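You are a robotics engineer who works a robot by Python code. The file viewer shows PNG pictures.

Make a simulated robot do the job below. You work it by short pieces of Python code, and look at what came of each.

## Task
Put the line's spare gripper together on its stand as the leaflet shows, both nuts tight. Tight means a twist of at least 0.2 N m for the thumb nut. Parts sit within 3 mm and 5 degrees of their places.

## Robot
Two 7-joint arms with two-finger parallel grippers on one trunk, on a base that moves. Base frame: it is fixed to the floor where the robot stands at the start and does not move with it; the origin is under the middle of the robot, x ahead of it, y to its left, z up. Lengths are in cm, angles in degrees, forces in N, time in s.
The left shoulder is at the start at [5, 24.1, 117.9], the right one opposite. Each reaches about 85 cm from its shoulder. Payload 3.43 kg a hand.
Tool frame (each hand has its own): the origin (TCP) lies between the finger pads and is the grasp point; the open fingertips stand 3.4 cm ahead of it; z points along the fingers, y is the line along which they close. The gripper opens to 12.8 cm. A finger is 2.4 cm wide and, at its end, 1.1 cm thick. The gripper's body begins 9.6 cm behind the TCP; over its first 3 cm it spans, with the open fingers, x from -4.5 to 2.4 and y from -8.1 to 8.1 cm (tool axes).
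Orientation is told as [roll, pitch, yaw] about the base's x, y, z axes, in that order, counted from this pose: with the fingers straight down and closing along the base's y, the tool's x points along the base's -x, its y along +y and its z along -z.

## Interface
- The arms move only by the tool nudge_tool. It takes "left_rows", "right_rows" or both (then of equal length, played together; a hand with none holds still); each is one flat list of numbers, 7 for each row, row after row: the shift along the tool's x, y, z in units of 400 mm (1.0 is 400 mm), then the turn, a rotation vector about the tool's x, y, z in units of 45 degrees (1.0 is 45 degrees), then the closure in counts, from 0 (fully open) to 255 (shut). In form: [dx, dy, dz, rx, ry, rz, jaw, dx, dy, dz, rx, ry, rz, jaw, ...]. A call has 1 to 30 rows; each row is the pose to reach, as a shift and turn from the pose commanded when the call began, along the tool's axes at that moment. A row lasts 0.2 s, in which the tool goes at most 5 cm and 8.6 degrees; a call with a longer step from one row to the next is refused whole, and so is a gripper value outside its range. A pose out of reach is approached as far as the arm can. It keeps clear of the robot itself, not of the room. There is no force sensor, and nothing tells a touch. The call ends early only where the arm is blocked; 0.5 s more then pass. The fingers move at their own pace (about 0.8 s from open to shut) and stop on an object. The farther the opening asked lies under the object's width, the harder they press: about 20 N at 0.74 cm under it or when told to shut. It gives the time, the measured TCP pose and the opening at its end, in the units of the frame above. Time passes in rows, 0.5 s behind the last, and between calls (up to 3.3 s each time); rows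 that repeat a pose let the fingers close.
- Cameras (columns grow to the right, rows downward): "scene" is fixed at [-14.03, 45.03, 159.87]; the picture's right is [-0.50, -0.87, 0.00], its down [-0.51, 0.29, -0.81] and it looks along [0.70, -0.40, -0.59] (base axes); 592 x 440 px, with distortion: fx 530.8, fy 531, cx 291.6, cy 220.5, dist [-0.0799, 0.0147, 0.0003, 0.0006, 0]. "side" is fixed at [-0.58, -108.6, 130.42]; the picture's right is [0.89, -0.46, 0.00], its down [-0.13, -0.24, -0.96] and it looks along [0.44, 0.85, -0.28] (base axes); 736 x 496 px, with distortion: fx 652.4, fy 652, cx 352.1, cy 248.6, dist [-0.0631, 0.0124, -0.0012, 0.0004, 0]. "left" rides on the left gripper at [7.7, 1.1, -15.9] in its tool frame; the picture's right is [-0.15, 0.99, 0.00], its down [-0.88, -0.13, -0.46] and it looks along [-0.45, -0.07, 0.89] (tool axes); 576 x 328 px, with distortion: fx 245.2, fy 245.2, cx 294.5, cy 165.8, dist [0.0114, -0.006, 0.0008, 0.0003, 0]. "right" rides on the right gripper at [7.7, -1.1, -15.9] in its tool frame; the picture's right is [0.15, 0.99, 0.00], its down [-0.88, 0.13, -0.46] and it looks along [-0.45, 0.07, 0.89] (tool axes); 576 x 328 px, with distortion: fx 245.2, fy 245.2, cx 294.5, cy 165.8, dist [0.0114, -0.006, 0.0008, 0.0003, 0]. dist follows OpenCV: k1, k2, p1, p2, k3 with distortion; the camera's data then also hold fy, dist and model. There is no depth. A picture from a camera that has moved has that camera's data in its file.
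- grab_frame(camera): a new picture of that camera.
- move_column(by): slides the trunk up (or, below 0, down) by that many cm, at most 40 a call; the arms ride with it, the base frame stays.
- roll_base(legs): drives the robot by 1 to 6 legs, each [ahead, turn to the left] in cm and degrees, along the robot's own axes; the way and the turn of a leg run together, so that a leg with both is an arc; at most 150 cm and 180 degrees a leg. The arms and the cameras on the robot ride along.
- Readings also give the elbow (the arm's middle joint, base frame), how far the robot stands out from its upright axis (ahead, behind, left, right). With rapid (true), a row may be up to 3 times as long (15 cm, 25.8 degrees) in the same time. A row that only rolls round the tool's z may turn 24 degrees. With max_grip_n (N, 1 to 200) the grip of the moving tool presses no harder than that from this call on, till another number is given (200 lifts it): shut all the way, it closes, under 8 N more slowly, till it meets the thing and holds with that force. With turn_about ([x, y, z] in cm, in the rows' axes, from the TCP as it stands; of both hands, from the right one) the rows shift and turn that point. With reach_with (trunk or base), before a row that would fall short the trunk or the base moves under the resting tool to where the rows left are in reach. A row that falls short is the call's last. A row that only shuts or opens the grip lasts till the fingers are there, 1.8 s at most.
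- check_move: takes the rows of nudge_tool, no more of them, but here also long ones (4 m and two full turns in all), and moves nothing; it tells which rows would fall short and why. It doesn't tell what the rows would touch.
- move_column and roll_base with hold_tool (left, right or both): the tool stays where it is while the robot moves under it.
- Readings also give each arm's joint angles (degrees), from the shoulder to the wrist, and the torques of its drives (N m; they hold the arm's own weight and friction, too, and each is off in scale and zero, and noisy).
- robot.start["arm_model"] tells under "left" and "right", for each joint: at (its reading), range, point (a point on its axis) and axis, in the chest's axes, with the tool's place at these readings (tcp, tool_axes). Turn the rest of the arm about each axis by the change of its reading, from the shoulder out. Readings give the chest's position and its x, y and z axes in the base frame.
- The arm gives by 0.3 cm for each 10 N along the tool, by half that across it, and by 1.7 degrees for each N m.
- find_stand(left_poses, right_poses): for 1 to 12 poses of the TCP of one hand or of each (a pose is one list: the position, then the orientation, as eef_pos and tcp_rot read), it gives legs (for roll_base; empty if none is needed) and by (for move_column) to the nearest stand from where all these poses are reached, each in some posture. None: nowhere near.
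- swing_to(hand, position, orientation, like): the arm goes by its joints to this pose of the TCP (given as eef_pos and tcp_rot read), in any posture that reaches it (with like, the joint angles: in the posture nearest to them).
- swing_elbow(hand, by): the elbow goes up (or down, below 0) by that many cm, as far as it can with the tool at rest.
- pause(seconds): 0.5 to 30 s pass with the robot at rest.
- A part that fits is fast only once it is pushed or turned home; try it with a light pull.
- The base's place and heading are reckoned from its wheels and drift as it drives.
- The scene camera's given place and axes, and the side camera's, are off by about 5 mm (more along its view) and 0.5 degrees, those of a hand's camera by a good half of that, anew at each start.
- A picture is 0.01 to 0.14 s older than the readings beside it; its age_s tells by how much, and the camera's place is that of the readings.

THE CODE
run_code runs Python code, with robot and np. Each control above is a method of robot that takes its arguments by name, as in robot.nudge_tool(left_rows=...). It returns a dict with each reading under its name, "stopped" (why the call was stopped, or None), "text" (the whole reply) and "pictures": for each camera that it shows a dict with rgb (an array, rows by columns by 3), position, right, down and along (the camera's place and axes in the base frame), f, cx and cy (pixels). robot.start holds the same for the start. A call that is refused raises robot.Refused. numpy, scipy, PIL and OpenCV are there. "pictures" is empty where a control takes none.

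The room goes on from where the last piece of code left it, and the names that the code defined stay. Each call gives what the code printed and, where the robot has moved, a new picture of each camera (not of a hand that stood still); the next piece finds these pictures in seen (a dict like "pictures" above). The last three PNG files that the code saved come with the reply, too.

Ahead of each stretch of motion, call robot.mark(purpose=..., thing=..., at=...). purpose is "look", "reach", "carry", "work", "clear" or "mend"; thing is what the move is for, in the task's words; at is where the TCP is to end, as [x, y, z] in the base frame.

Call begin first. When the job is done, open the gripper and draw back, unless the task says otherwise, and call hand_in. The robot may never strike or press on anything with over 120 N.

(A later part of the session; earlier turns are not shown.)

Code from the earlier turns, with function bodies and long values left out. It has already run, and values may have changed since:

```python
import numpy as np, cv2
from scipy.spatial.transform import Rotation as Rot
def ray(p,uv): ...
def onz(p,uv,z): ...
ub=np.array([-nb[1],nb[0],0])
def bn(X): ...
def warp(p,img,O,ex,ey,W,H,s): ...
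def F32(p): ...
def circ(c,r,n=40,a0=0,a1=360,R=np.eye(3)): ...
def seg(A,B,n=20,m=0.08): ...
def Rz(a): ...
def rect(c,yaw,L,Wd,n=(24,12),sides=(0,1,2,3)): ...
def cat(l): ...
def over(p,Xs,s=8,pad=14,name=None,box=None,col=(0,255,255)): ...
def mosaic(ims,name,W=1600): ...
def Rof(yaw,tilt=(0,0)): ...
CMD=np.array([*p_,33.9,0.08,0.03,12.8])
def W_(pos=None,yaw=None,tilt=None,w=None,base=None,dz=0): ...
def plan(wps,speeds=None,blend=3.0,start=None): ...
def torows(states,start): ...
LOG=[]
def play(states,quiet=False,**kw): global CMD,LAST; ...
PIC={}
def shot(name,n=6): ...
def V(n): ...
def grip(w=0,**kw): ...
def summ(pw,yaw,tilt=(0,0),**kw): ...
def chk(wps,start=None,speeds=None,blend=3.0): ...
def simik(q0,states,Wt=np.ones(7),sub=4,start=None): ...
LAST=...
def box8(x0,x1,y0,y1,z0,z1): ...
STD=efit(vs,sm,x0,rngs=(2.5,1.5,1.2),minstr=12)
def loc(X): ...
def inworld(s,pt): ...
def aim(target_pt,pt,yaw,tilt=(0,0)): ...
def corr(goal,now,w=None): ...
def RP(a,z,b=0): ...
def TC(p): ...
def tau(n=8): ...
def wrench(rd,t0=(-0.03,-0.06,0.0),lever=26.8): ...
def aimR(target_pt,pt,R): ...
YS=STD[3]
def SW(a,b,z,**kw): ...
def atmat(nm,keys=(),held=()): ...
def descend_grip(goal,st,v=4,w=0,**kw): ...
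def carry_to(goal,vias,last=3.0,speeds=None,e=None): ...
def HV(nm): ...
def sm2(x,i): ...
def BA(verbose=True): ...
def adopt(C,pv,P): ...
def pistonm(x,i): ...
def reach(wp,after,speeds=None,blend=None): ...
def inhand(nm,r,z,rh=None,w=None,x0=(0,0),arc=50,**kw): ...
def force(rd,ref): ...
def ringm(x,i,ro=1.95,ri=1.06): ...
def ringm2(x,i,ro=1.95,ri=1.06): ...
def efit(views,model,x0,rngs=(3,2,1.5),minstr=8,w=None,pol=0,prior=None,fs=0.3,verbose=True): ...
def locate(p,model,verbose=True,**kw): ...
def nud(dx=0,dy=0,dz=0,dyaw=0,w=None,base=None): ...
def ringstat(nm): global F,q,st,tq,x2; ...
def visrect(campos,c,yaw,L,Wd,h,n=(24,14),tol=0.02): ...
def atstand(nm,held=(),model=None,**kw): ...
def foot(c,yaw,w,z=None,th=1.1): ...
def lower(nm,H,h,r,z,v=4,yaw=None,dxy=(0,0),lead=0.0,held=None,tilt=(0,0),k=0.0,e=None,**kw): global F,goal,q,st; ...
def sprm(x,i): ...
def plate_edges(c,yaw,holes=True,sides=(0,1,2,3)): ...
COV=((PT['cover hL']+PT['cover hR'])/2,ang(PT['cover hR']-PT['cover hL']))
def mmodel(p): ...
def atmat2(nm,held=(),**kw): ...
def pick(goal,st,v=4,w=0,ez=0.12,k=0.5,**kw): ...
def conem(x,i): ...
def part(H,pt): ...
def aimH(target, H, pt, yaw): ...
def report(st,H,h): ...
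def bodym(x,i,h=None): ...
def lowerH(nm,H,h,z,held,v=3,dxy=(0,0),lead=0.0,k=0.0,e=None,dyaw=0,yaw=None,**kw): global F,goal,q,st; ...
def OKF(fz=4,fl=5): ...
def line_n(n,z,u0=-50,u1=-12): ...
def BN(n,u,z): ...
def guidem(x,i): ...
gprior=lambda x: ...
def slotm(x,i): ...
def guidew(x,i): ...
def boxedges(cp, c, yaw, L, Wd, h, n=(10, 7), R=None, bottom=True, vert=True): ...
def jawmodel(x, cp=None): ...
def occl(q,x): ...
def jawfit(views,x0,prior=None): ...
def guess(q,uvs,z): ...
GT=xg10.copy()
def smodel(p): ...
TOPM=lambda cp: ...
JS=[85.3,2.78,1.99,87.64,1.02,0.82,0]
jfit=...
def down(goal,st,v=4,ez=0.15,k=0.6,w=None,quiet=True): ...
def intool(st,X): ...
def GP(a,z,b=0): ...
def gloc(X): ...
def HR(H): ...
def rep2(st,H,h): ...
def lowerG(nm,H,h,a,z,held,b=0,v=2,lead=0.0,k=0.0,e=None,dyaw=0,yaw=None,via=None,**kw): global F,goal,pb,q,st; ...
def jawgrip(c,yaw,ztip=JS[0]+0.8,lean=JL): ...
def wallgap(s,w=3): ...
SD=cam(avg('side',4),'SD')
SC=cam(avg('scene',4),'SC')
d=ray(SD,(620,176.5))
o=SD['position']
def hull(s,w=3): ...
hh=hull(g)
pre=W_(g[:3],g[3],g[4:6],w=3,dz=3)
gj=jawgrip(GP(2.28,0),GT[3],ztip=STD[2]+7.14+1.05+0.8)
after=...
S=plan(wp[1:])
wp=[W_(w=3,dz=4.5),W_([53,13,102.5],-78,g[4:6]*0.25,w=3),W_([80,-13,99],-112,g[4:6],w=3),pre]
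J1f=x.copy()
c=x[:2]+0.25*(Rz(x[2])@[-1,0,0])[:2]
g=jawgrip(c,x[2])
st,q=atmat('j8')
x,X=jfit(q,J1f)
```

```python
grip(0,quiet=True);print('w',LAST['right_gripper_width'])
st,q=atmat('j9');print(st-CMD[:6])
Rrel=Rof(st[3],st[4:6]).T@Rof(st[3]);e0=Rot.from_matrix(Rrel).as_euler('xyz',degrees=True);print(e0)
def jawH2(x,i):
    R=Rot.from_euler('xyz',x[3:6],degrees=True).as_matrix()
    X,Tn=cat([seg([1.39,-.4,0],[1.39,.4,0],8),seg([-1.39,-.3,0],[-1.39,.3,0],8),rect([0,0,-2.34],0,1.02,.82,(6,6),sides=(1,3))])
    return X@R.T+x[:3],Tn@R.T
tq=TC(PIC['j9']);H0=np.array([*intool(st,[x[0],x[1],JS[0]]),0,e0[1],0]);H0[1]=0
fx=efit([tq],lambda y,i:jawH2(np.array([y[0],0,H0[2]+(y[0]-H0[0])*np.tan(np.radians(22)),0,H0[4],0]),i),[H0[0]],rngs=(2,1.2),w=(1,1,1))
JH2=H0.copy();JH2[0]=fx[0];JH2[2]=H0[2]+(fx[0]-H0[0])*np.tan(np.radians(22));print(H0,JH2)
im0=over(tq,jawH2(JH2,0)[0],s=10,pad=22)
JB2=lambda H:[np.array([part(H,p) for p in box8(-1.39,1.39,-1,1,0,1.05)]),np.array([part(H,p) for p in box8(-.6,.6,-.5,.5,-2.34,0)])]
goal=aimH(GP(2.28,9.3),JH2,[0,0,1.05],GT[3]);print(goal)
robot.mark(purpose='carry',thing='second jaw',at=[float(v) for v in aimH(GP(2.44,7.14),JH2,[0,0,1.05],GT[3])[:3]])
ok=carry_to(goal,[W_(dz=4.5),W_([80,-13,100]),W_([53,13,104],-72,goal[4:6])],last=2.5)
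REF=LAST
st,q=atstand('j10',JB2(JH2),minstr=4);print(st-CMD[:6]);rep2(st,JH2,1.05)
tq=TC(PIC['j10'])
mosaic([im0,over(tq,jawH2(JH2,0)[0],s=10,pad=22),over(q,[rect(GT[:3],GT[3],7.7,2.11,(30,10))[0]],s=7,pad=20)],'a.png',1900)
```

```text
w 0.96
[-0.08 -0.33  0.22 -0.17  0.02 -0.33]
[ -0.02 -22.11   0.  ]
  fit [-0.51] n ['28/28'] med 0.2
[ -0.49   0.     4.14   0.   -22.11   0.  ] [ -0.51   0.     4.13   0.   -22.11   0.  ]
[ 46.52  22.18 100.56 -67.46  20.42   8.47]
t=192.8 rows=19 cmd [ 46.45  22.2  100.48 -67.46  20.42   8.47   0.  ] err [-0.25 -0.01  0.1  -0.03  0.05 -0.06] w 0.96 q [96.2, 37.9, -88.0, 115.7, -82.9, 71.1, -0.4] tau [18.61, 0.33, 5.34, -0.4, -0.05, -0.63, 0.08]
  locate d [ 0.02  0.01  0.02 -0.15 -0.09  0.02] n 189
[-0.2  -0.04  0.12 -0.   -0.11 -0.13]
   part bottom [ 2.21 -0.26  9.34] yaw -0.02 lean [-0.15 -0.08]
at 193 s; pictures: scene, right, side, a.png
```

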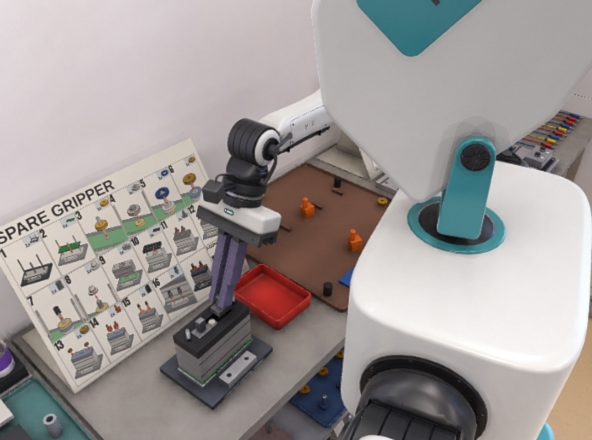

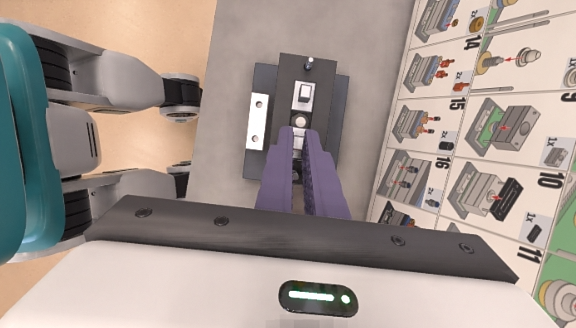

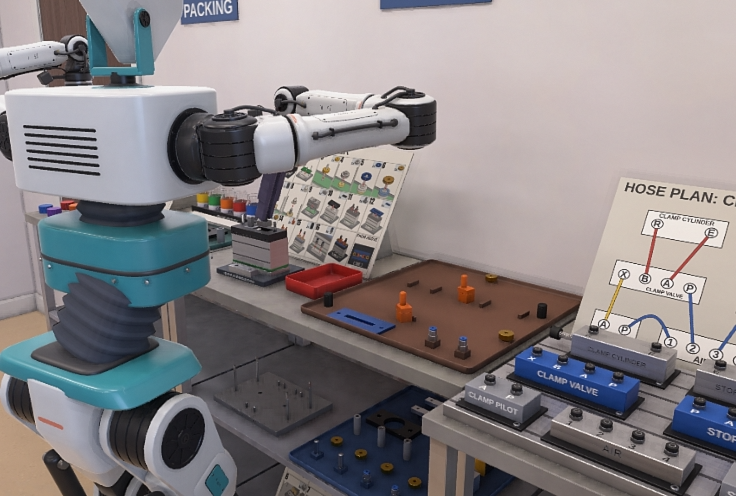

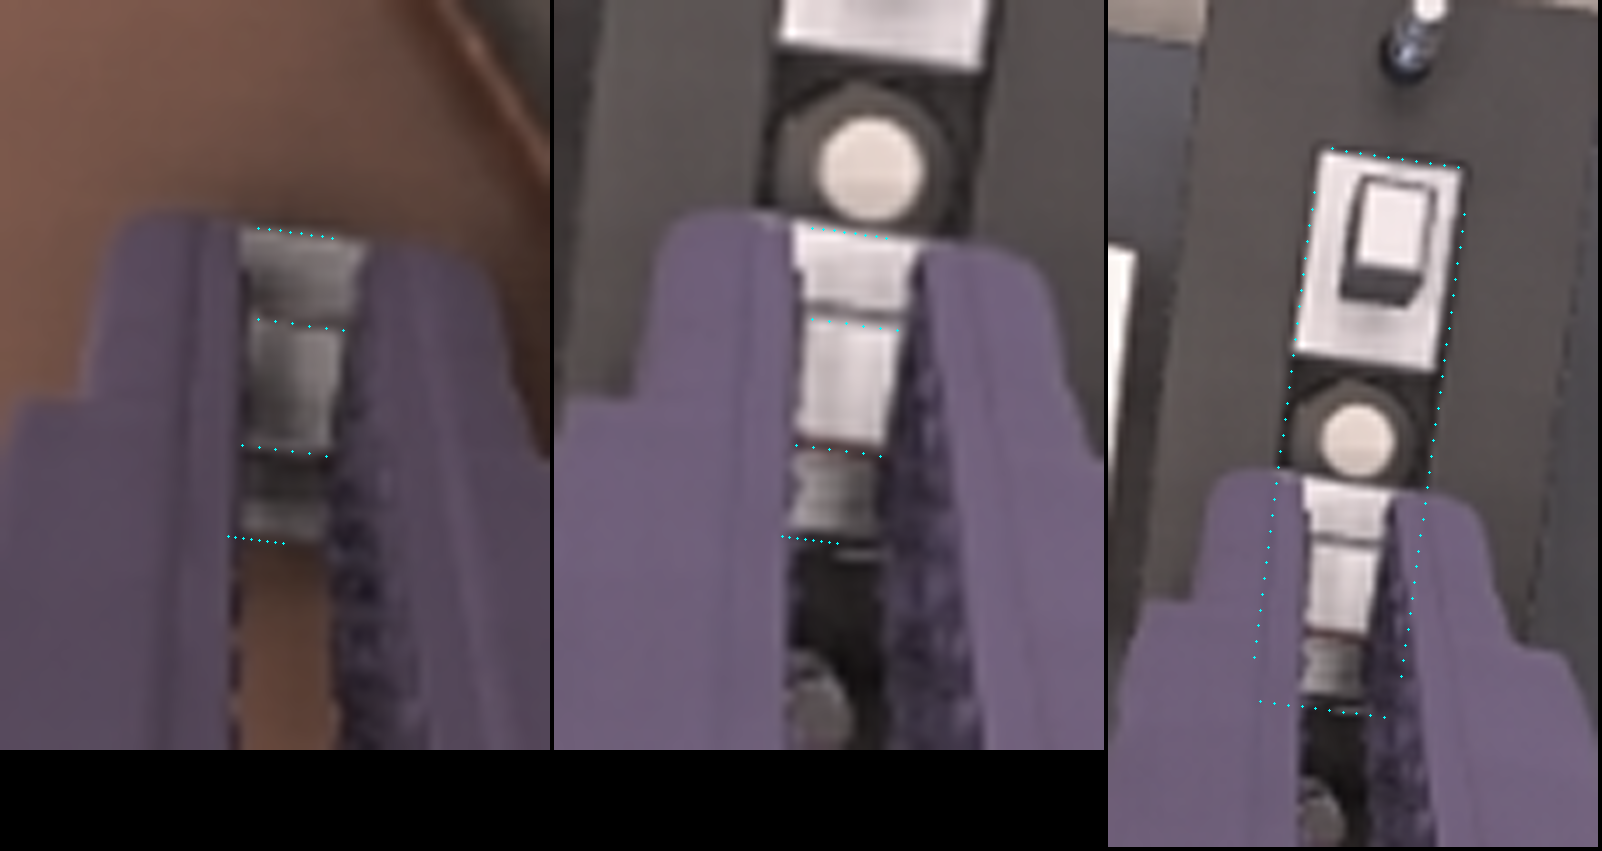

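```python
lowerG('j11',JH2,1.05,2.28,8.6,JB2(JH2),v=2,k=0.65)
mosaic([over(q,[rect(GT[:3],GT[3],7.7,2.11,(30,10))[0]],s=7,pad=20)],'a.png',1900)
```

```text
j11 t 193.8 true err [ 0.03 -0.09  0.14 -0.08 -0.21 -0.2 ] F [ 0.42 -0.21  0.52] Mz 0.03
   part bottom [2.4  0.11 8.63] yaw -0.09 lean [-0.17 -0.02]
at 194 s; pictures: scene, right, side, a.png
```

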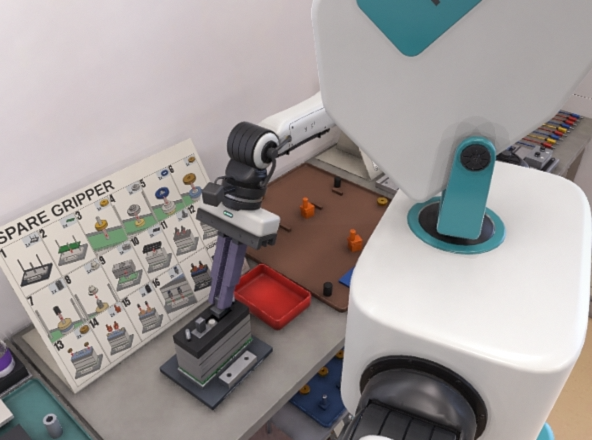

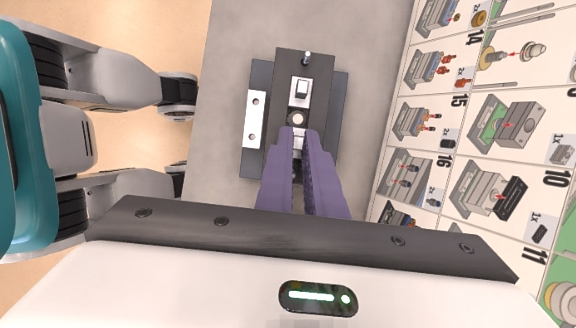

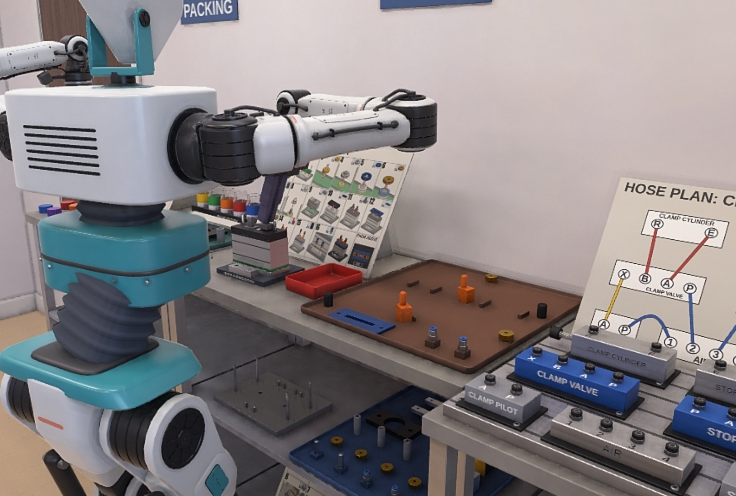

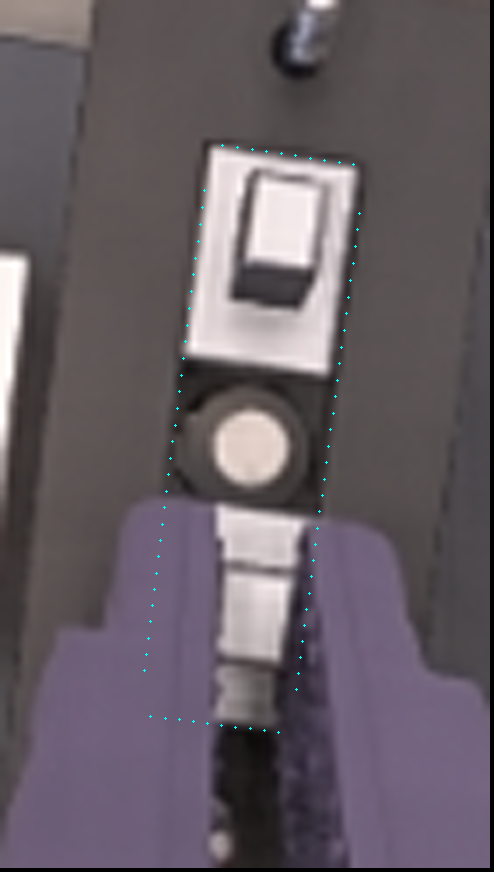

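```python
lowerG('j12',JH2,1.05,2.28,7.95,JB2(JH2),v=1.5,k=1.0,via=[(2.28,8.45,0)])
mosaic([over(q,[rect(GT[:3],GT[3],7.7,2.11,(30,10))[0]],s=7,pad=20)],'a.png',1900)
```

```text
j12 t 195.0 true err [ 0.   -0.07  0.12 -0.08 -0.31 -0.53] F [ 0.7  -0.19  1.02] Mz 0.07
   part bottom [2.27 0.01 7.93] yaw -0.05 lean [-0.22 -0.26]
at 195 s; pictures: scene, right, side, a.png
```

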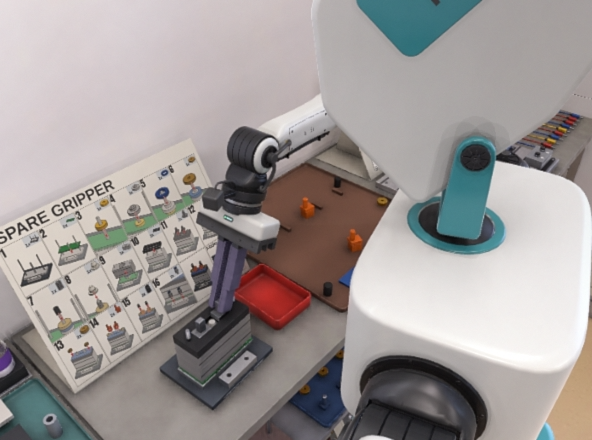

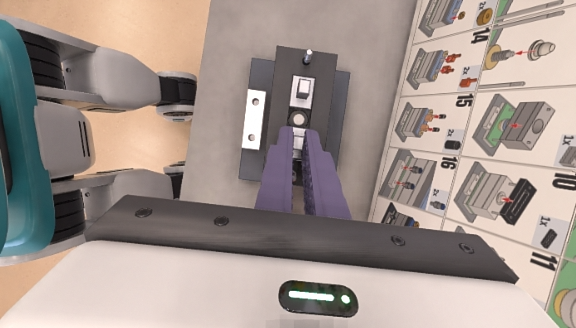

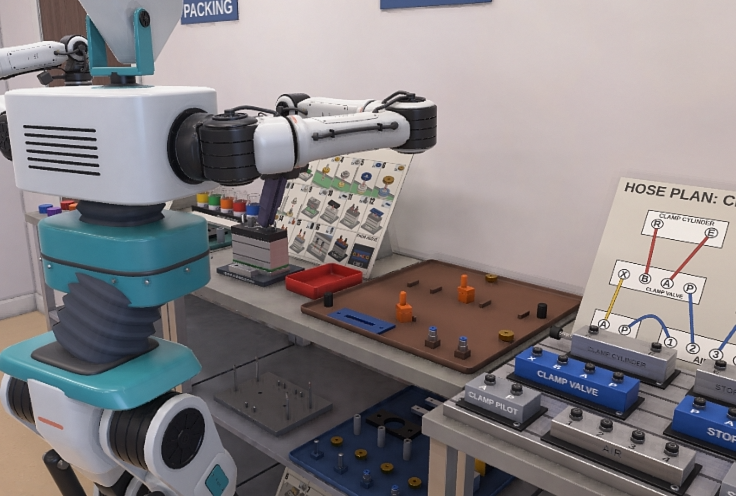

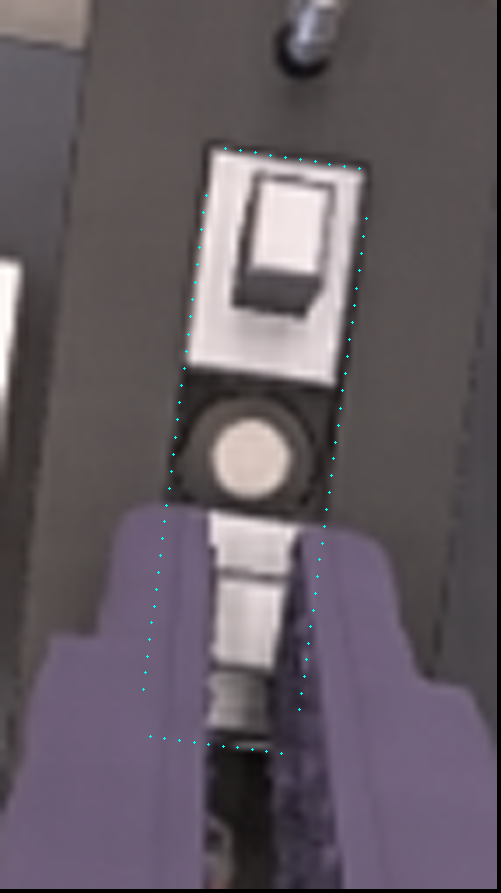

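```python
lowerG('j13',JH2,1.05,2.42,7.08,JB2(JH2),v=1.5,k=1.0)
mosaic([over(q,[rect(GT[:3],GT[3],7.7,2.11,(30,10))[0]],s=7,pad=20)],'a.png',1900)
```

```text
j13 t 196.2 true err [-0.   -0.04  0.28 -0.19 -0.2  -0.34] F [-0.87 -0.16  2.26] Mz -0.05
   part bottom [ 2.38 -0.    7.25] yaw -0.07 lean [0.17 0.17]
at 196 s; pictures: scene, right, side, a.png
```

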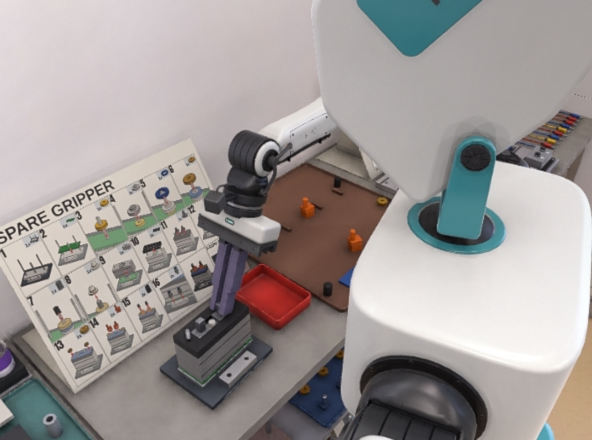

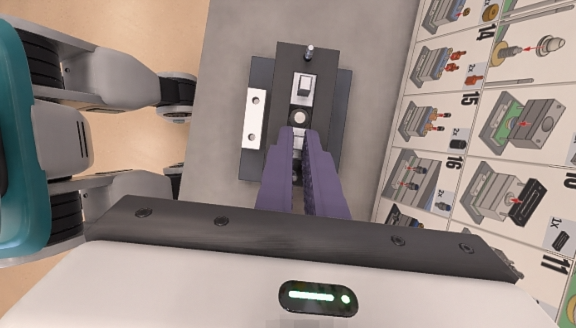

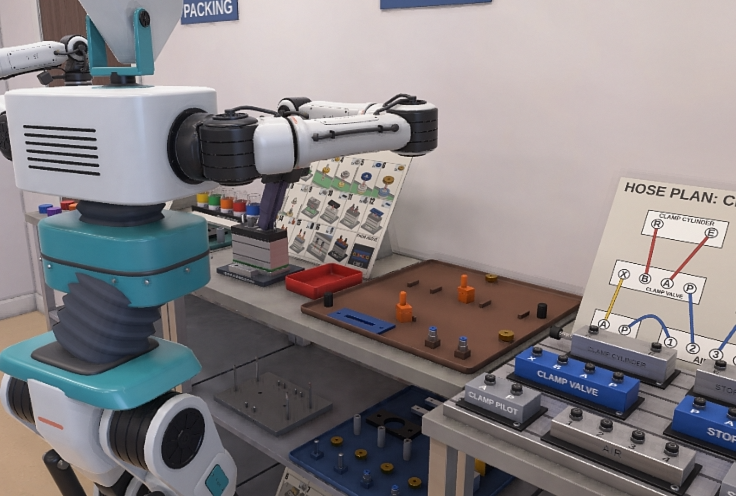

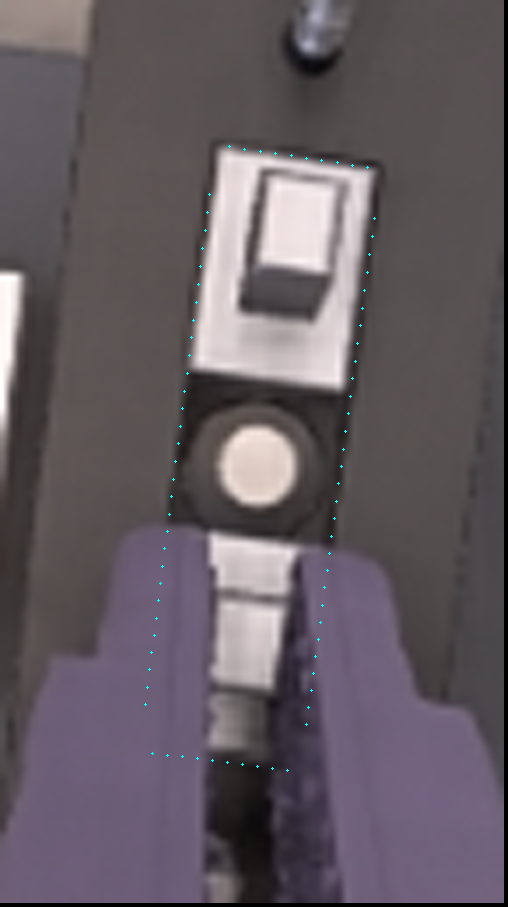

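```python
def topview(q,c,yaw,L,Wd,z,s=0.02):
    ex=Rz(yaw)@[1,0,0];ey=Rz(yaw)@[0,-1,0];O=np.array([c[0],c[1],z])-ex*L/2-ey*Wd/2
    im=np.clip(warp(q,F32(q),O,ex,ey,int(L/s),int(Wd/s),s),0,255).astype(np.uint8).copy()
    for i in range(-int(L/2),int(L/2)+1):
        for j in range(-int(Wd/2),int(Wd/2)+1): cv2.drawMarker(im,(int((i+L/2)/s),int((j+Wd/2)/s)),(0,255,255) if i or j else (255,0,0),cv2.MARKER_CROSS,5,1)
    return im
ims=[]
for nm in['R1','R2']: ims.append(topview(V(nm),COV[0],COV[1],18,14,84.77))
for nm in['s0','o0']: ims.append(topview(HV(nm),COV[0],COV[1],18,14,84.77))
mosaic(ims,'a.png',1900)
print(V('R1')['position'],V('R2')['position'],HV('s0')['position'],HV('o0')['position'])
```

```text
[ 41.96  -3.45 124.93] [ 67.62   5.53 112.67] [ 51.85  -2.33 106.95] [ 69.74 -14.9  111.16]
at 196 s; pictures: a.png
```

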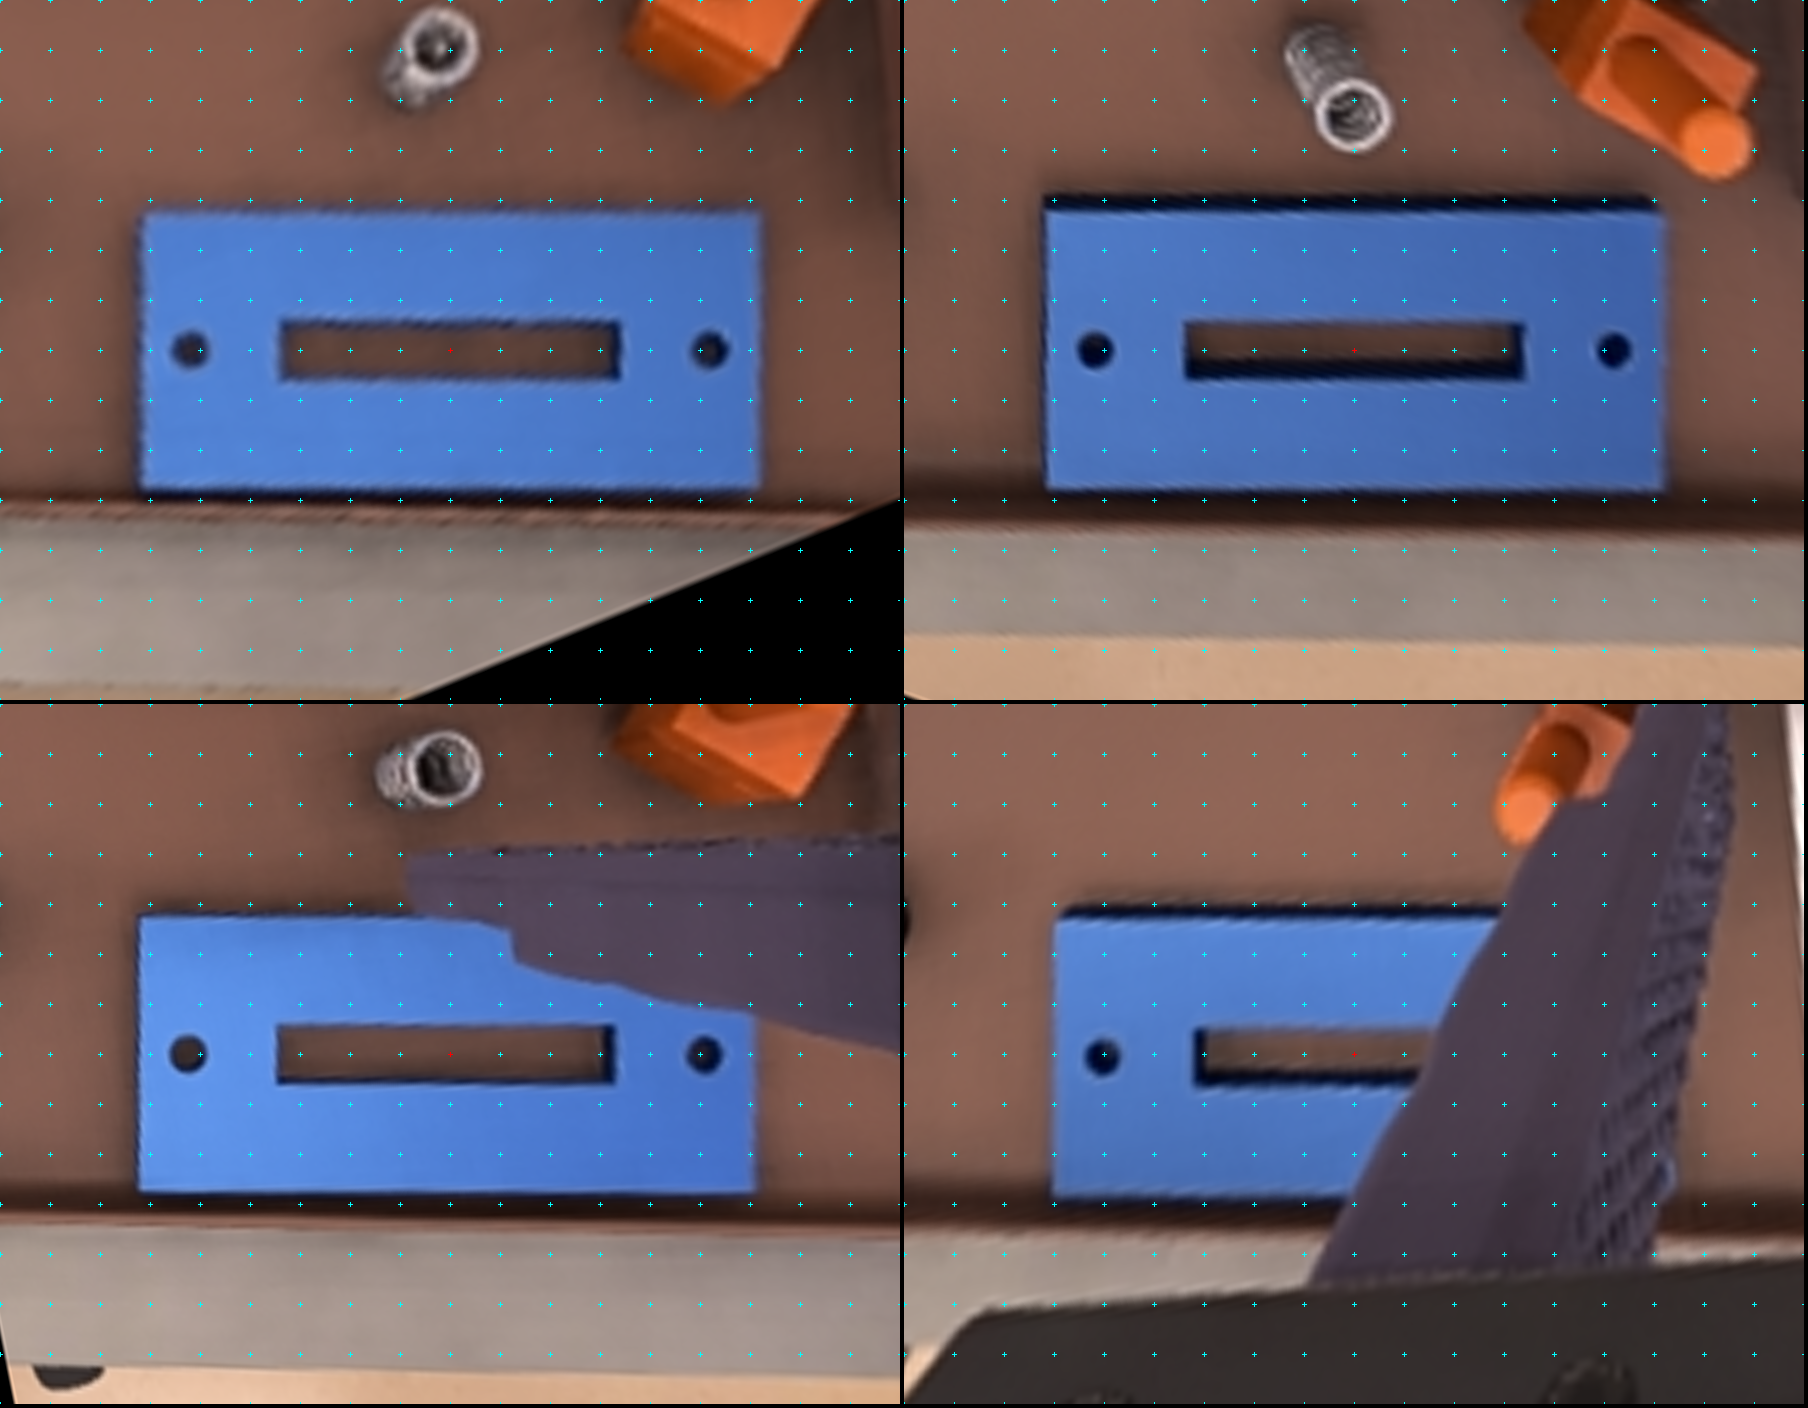

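```python
for c,m,r in LOG:
    if c[6]<0.1 and r['right_gripper_width']>5 and c[2]<90: print(r['time'],c,m,r['right_gripper_width'])
for yw in(19.8,-160.2):
    ys=YS+90 if yw>0 else YS-90
    hov=W_([*COV[0][:2],88.8],yw,(0,0),12.8)
    wp=[W_(w=3,dz=4),W_([47,11,101.5],(YS+yw)/2,(6,3),w=10),W_(base=hov,dz=6),hov]
    after=[W_(base=hov,dz=-1.1),W_(base=hov,dz=6),W_([47,11,102],yw,(0,0)),W_([*RP(0,0)[:2],102],ys,(0,0)),W_([*RP(0,0)[:2],97.8],ys,(0,0))]
    print(yw,chk(wp+after));print('  ',summ(hov[:3],yw));print('  ',summ(after[-1][:3],ys))
```

```text
9.6 [ 71.49  -1.58  88.26 -71.36  -0.31   0.25   0.  ] [ 71.46  -1.6   88.53 -71.22  -0.15   0.52] 5.56
28.3 [ 44.81  25.63  89.98 -67.29  -4.25  -1.46   0.  ] [ 45.19  25.57  90.27 -67.23  -3.86  -1.79] 5.56
154.4 [  80.08    5.26   88.28 -251.3     0.13    0.11    0.  ] [  80.18    5.32   88.56 -251.69    0.1    -0.53] 5.53
19.8 every row is in reach
   hi+ n=24 sw[21,90] mg=46 q=[8, 101, -28, 142, -98, 69, -116] ez=123 | hi- n=24 sw[21,90] mg=46 q=[8, 101, -28, 142, 82, -69, 64] ez=123 | lo+ n=17 sw[-45,120] mg=24 q=[-42, 80, 31, 142, -104, 89, -120] ez=113 | lo- n=17 sw[-45,120] mg=24 q=[-42, 80, 31, 142, 76, -89, 60] ez=113
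   lo+ n=36 sw[12,117] mg=37 q=[109, 14, -106, 98, -73, 77, -89] ez=127 | lo- n=36 sw[12,117] mg=37 q=[109, 14, -106, 98, 107, -77, 91] ez=127
-160.2 every row is in reach
   hi+ n=24 sw[21,90] mg=46 q=[8, 101, -28, 142, -98, 69, 64] ez=123 | hi- n=24 sw[21,90] mg=46 q=[8, 101, -28, 142, 82, -69, -116] ez=123 | lo+ n=17 sw[-45,120] mg=24 q=[-42, 80, 31, 142, -104, 89, 60] ez=113 | lo- n=17 sw[-45,120] mg=24 q=[-42, 80, 31, 142, 76, -89, -120] ez=113
   lo+ n=36 sw[12,117] mg=37 q=[109, 14, -106, 98, -73, 77, 91] ez=127 | lo- n=36 sw[12,117] mg=37 q=[109, 14, -106, 98, 107, -77, -89] ez=127
at 196 s; pictures: scene, side
```

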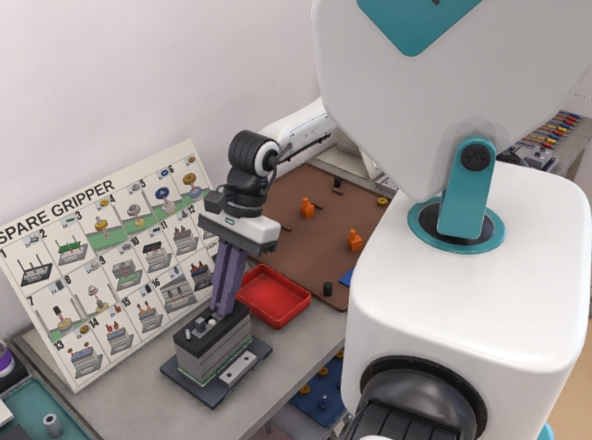

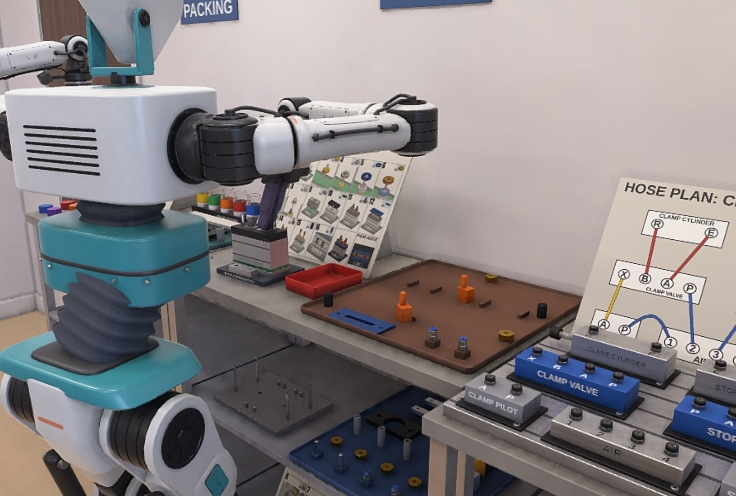

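```python
for c,m,r in LOG:
    if c[0]<66 and c[1]<5 : print(r['time'],c[:4],r['right_joint angles'],r['right_elbow'])
yw=19.8;ys=YS+90
hov=W_([*COV[0][:2],88.8],yw,(0,0),12.8)
wp=[W_(w=3,dz=4),W_([47,11,101.5],(YS+yw)/2,(6,3),w=10),W_(base=hov,dz=6),hov]
after=[W_(base=hov,dz=-1.1),W_(base=hov,dz=6),W_([47,11,102],yw,(0,0)),W_([*RP(0,0)[:2],102],ys,(0,0)),W_([*RP(0,0)[:2],97.8],ys,(0,0))]
S=plan(wp+after);print(np.round(simik(LAST['right_joint angles'],S))[::2])
st_=S[np.linspace(0,len(S)-1,30).round().astype(int)];r=robot.check_move(right_rows=torows(st_,CMD));print(r['text'][:900])
```

```text
14.0 [ 55.  -4. 105. -68.] [-37.9, 108.0, 55.4, 126.7, -69.1, 93.8, -27.2] [50.8, -33.72, 126.08]
15.4 [ 55.5 -14.5 101.  -68. ] [-32.8, 79.7, 53.7, 131.8, -82.7, 110.9, -42.0] [44.11, -40.28, 113.93]
17.6 [ 55.38 -12.2   96.01 -67.92] [-58.7, 84.6, 65.3, 133.5, -87.5, 96.6, -39.0] [45.04, -40.18, 116.13]
32.3 [ 59.75   0.5   89.4  -67.41] [80.4, 65.8, -87.7, 117.0, -96.6, 86.2, -27.3] [55.24, -28.93, 115.55]
34.4 [ 59.79   0.44  87.83 -67.43] [78.5, 66.1, -88.5, 116.7, -98.6, 83.9, -27.6] [54.95, -29.21, 115.07]
98.6 [ 56.02  -8.85  90.4  -67.  ] [87.2, 87.1, -96.0, 131.4, -96.0, 83.6, -34.3] [48.04, -37.91, 117.54]
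100.6 [ 55.92  -8.71  88.24 -66.92] [84.2, 85.6, -97.8, 130.8, -99.6, 80.3, -32.9] [49.12, -37.03, 117.49]
111.6 [ 65.01  -3.1   90.4  -67.  ] [92.0, 70.3, -99.5, 108.7, -91.9, 82.6, -40.4] [54.12, -31.05, 117.68]
113.6 [ 64.98  -3.    88.03 -66.9 ] [89.1, 69.3, -100.5, 107.7, -93.8, 79.5, -40.1] [54.34, -30.32, 117.29]
115.5 [ 64.98  -3.    88.33 -66.9 ] [89.4, 69.3, -100.2, 107.8, -93.6, 79.9, -40.1] [53.91, -30.48, 117.4]
126.7 [  63.36  -19.08   94.6  -156.21] [96.8, 98.7, -94.7, 116.4, -90.3, 92.4, 27.9] [42.91, -41.48, 117.29]
129.3 [  63.39  -19.07   90.33 -156.25] [92.2, 98.2, -98.6, 115.8, -93.3, 84.4, 27.9] [43.3, -41.1, 116.99]
[[  94.   39.  -89.  116.  -84.   69.   -2.    0.]
 [  98.   41.  -87.  118.  -80.   76.  -12.    0.]
 [  99.   44.  -87.  122.  -79.   82.  -26.    0.]
 [ 100.   48.  -87.  126.  -78.   87.  -41.    0.]
 [  98.   61.  -88.  135.  -79.   89.  -62.    0.]
 [  96.   80.  -89.  141.  -84.   91.  -90.    0.]
 [  91.   96.  -94.  143.  -93.   88. -118.    0.]
 [  90.   96.  -96.  143.  -95.   86. -119.    0.]
 [  96.   80.  -90.  142.  -85.   93. -104.    0.]
 [  99.   59.  -87.  135.  -80.   94.  -90.    0.]
 [ 101.   41.  -86.  123.  -77.   94.  -83.    0.]
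 [ 100.   25.  -87.  108.  -79.   94.  -84.    0.]
 [  97.   16.  -90.   97.  -83.   91.  -87.    0.]]
every row is in reach
at 196 s; pictures: scene, side
```

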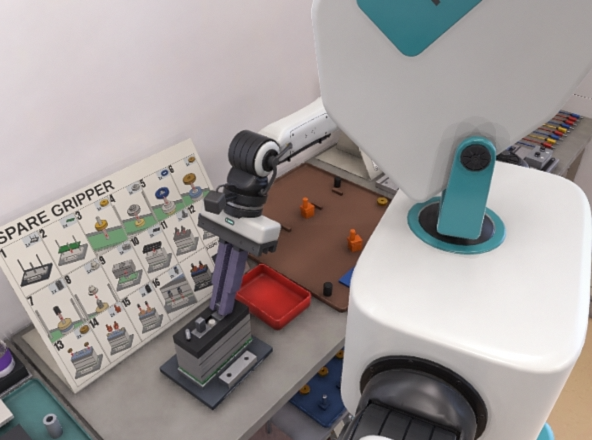

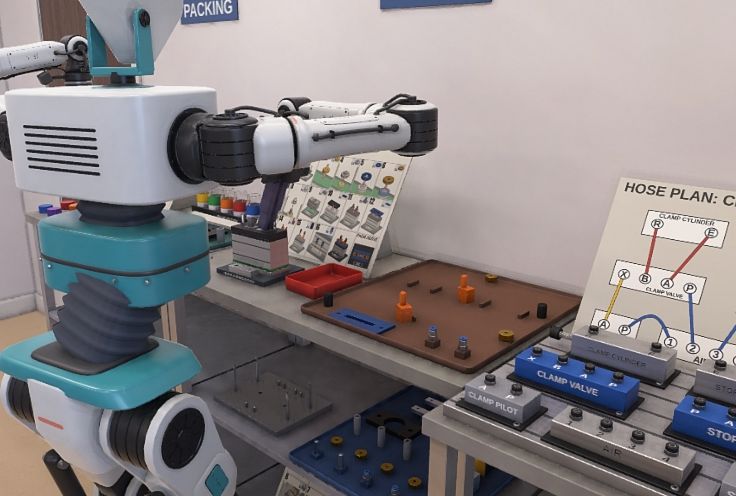

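```python
robot.mark(purpose='clear',thing='second jaw',at=[float(v) for v in CMD[:3]+[0,0,0.2]])
play([W_(w=3,dz=0.15)],quiet=True);print(LAST['right_gripper_width'])
robot.mark(purpose='reach',thing='blue cover plate',at=[float(COV[0][0]),float(COV[0][1]),87.8])
hov=W_([*COV[0][:2],88.8],yw,(0,0),12.8);hov[2]-=0.1
wp=[W_(w=3,dz=4),W_([47,11,101.5],(YS+yw)/2,(6,3),w=10),W_(base=hov,dz=6),hov]
print(reach(wp,after))
st,q=atmat('v0');print(st-CMD[:6])
def covmodel(x,sides=(0,1,2,3)):
    X,Tn=cat([rect([0,0,0],0,12.39,5.59,sides=sides),rect([0,0,0],0,6.8,1.15,(16,4))]+[circ([h,0,0],.35,20) for h in(5.19,-5.19)])
    R=Rz(x[3]);return X@R.T+x[:3],Tn@R.T
q['mask']=PIC['v0']['mask']
x=efit([q],lambda x,i:covmodel(x),[*COV[0],COV[1]],rngs=(4,2,1.2))
print('in tool',intool(st,x[:3]),x[3]-st[3]+90)
mosaic([over(q,covmodel(x)[0],s=7,pad=25)],'a.png',1900)
```

```text
3.05
t=200.7 rows=17 cmd [ 50.89 -11.35  88.7   19.8    0.     0.    12.8 ] err [-0.02 -0.02  0.07  0.13 -0.07 -0.02] w 12.68 q [82.8, 95.2, -96.5, 142.3, -100.6, 81.2, -118.0] tau [5.23, 1.7, 3.62, 0.74, -0.05, 0.0, 0.08]
True
[-0.02 -0.02  0.07  0.13 -0.07 -0.02]
  fit [50.941, -11.309, 84.658, -70.231] n ['152/152'] med 0.19
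in tool [-0.09  0.04  4.11] -0.1600779345289709
at 201 s; pictures: scene, right, side, a.png
```

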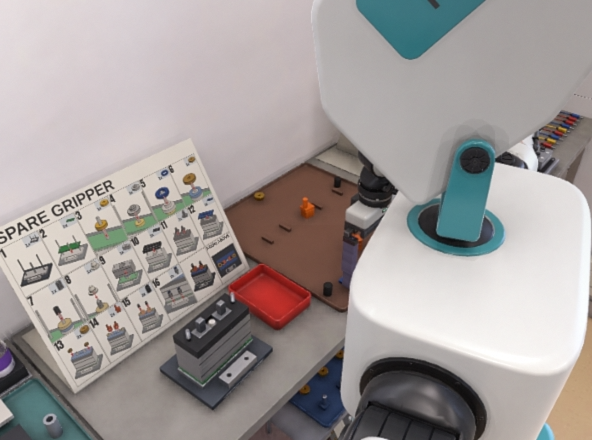

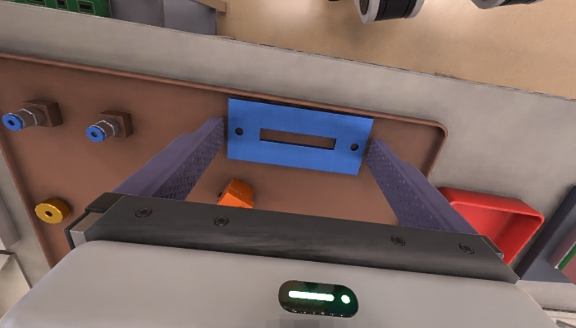

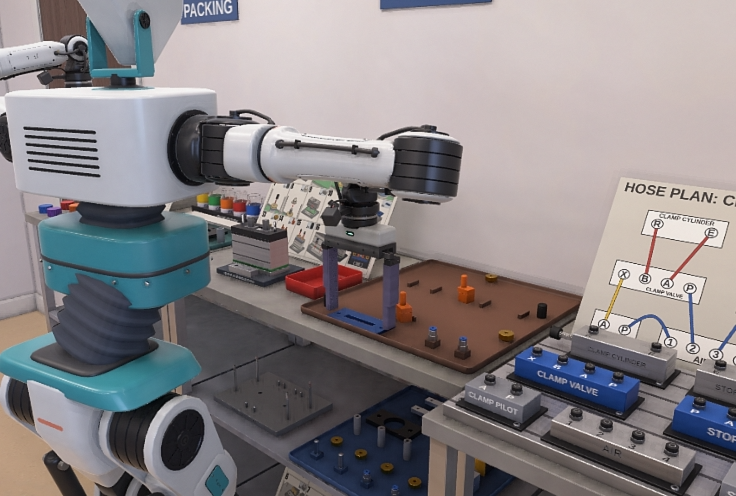

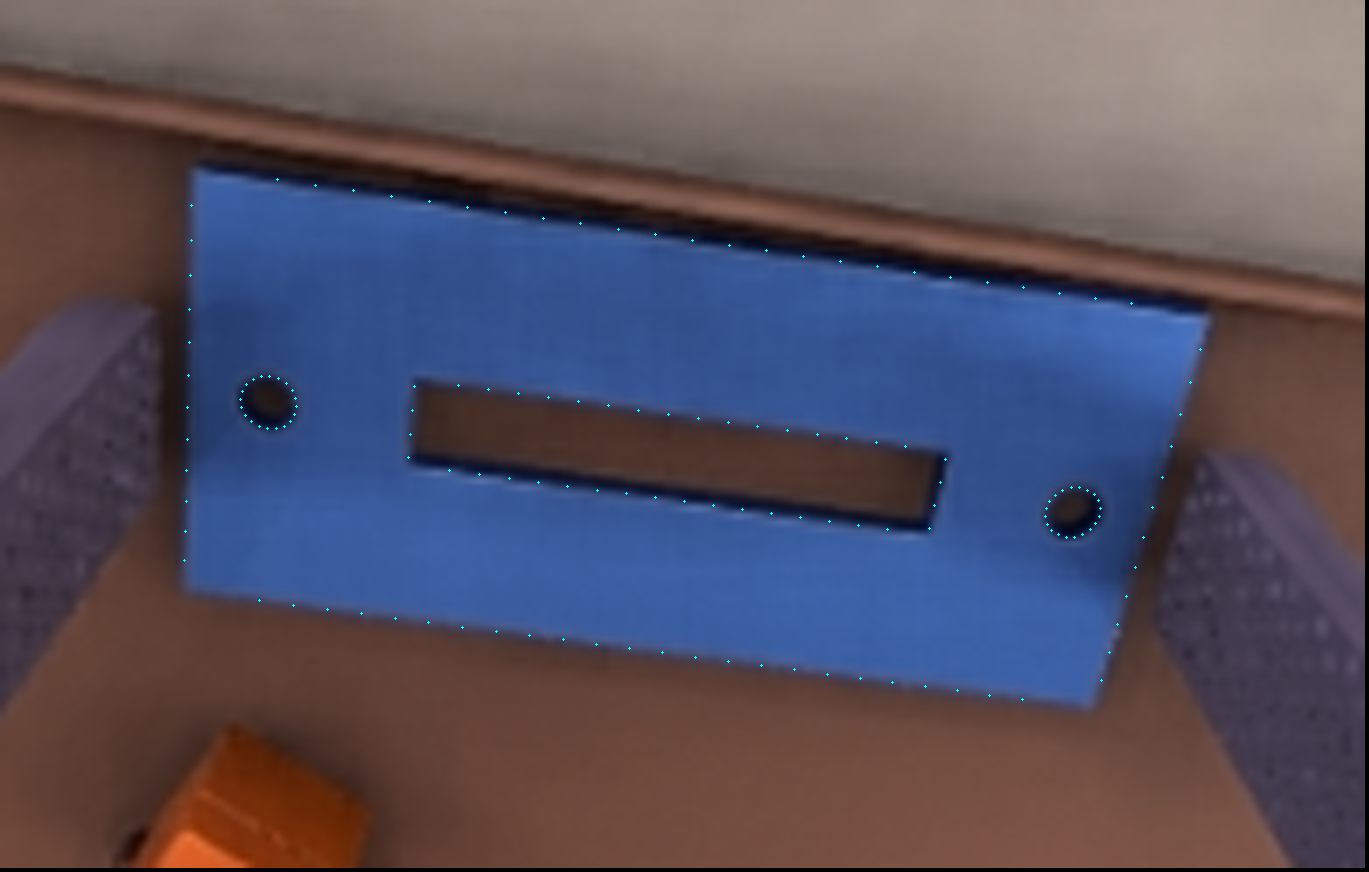

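```python
REFM=LAST
s=CMD.copy();d=Rof(st[3])@np.array([-0.06,0.03,0]);s[:2]+=d[:2];s[2]-=1.10;s[3]-=0.1
play(plan([s],[2]),quiet=True)
st,q=atmat('v1');print(st-CMD[:6],LAST['right_gripper_width'],force(LAST,REFM))
q['mask']=PIC['v1']['mask']
x=efit([q],lambda x,i:covmodel(x),x,rngs=(3,2,1.2))
print('in tool',intool(st,x[:3]),x[3]-st[3]+90)
mosaic([over(q,covmodel(x)[0],s=7,pad=25)],'a.png',1900)
```

```text
[-0.03 -0.11  0.22  0.13  0.07 -0.16] 12.66 [0.43 0.27 1.86]
  fit [50.864, -11.388, 84.734, -70.188] n ['139/152'] med 0.2
in tool [0.04 0.04 3.09] -0.019541796542355883
at 202 s; pictures: scene, right, side, a.png
```

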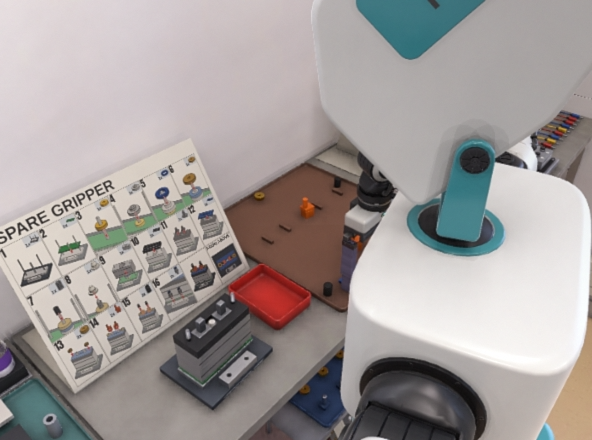

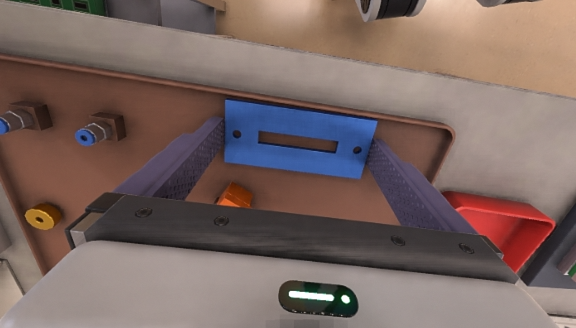

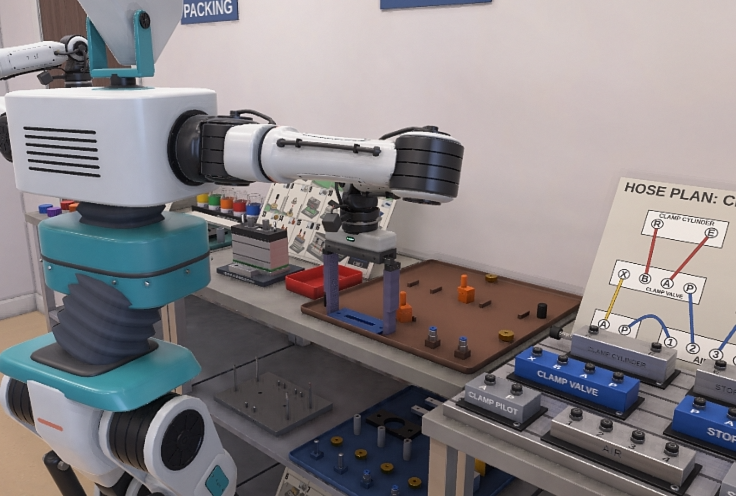

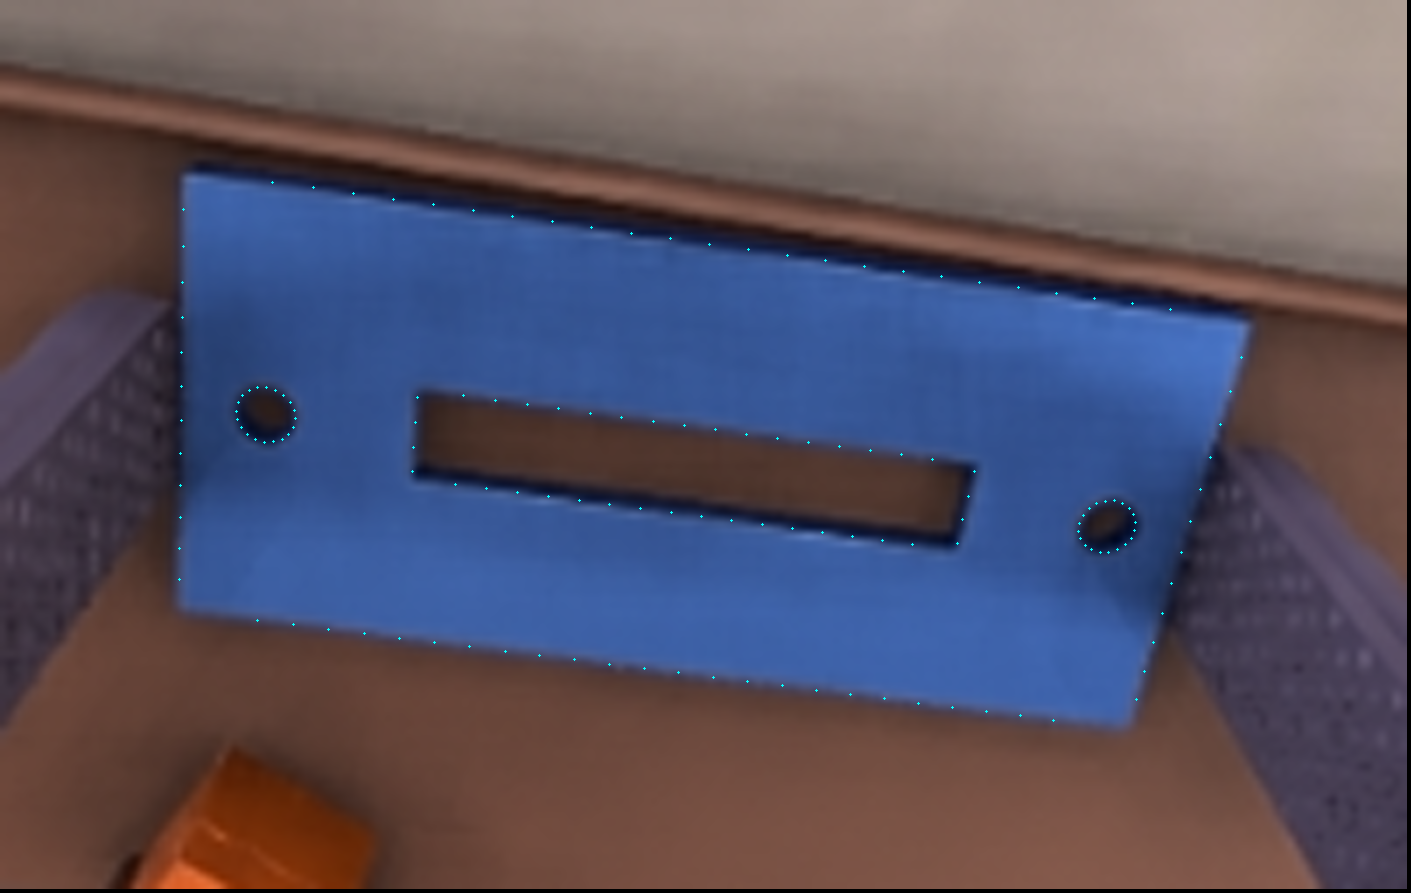

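```python
grip(0,quiet=True);print('w',LAST['right_gripper_width'])
def covH(x,i=0):
    X,Tn=covmodel([0,0,0,0]);R=Rot.from_euler('xyz',x[3:6],degrees=True).as_matrix();return X@R.T+x[:3],Tn@R.T
def fitcov(nm,H0,pri=(1,1,1,1,1,1)):
    tq=TC(PIC[nm]);H=efit([tq],covH,H0,rngs=(3,1.5,1.2),prior=lambda x:(x-H0)*np.array([.3,.3,.3,.05,.05,.05])*np.array(pri));return H,over(tq,covH(H)[0],s=6,pad=20)
shot('v2');CH0=np.array([0.04,0,3.09,0,0,90.])
for nm in('v1','v2'): CHH,im=fitcov(nm,CH0)
mosaic([im],'a.png',1900)
```

```text
w 12.33
  fit [0.042, 0.037, 3.089, 0.824, 0.187, 89.943] n ['152/152'] med 0.11
  fit [0.04, 0.019, 3.088, 0.693, -0.405, 90.2] n ['152/152'] med 0.11
at 203 s; pictures: scene, right, side, a.png
```

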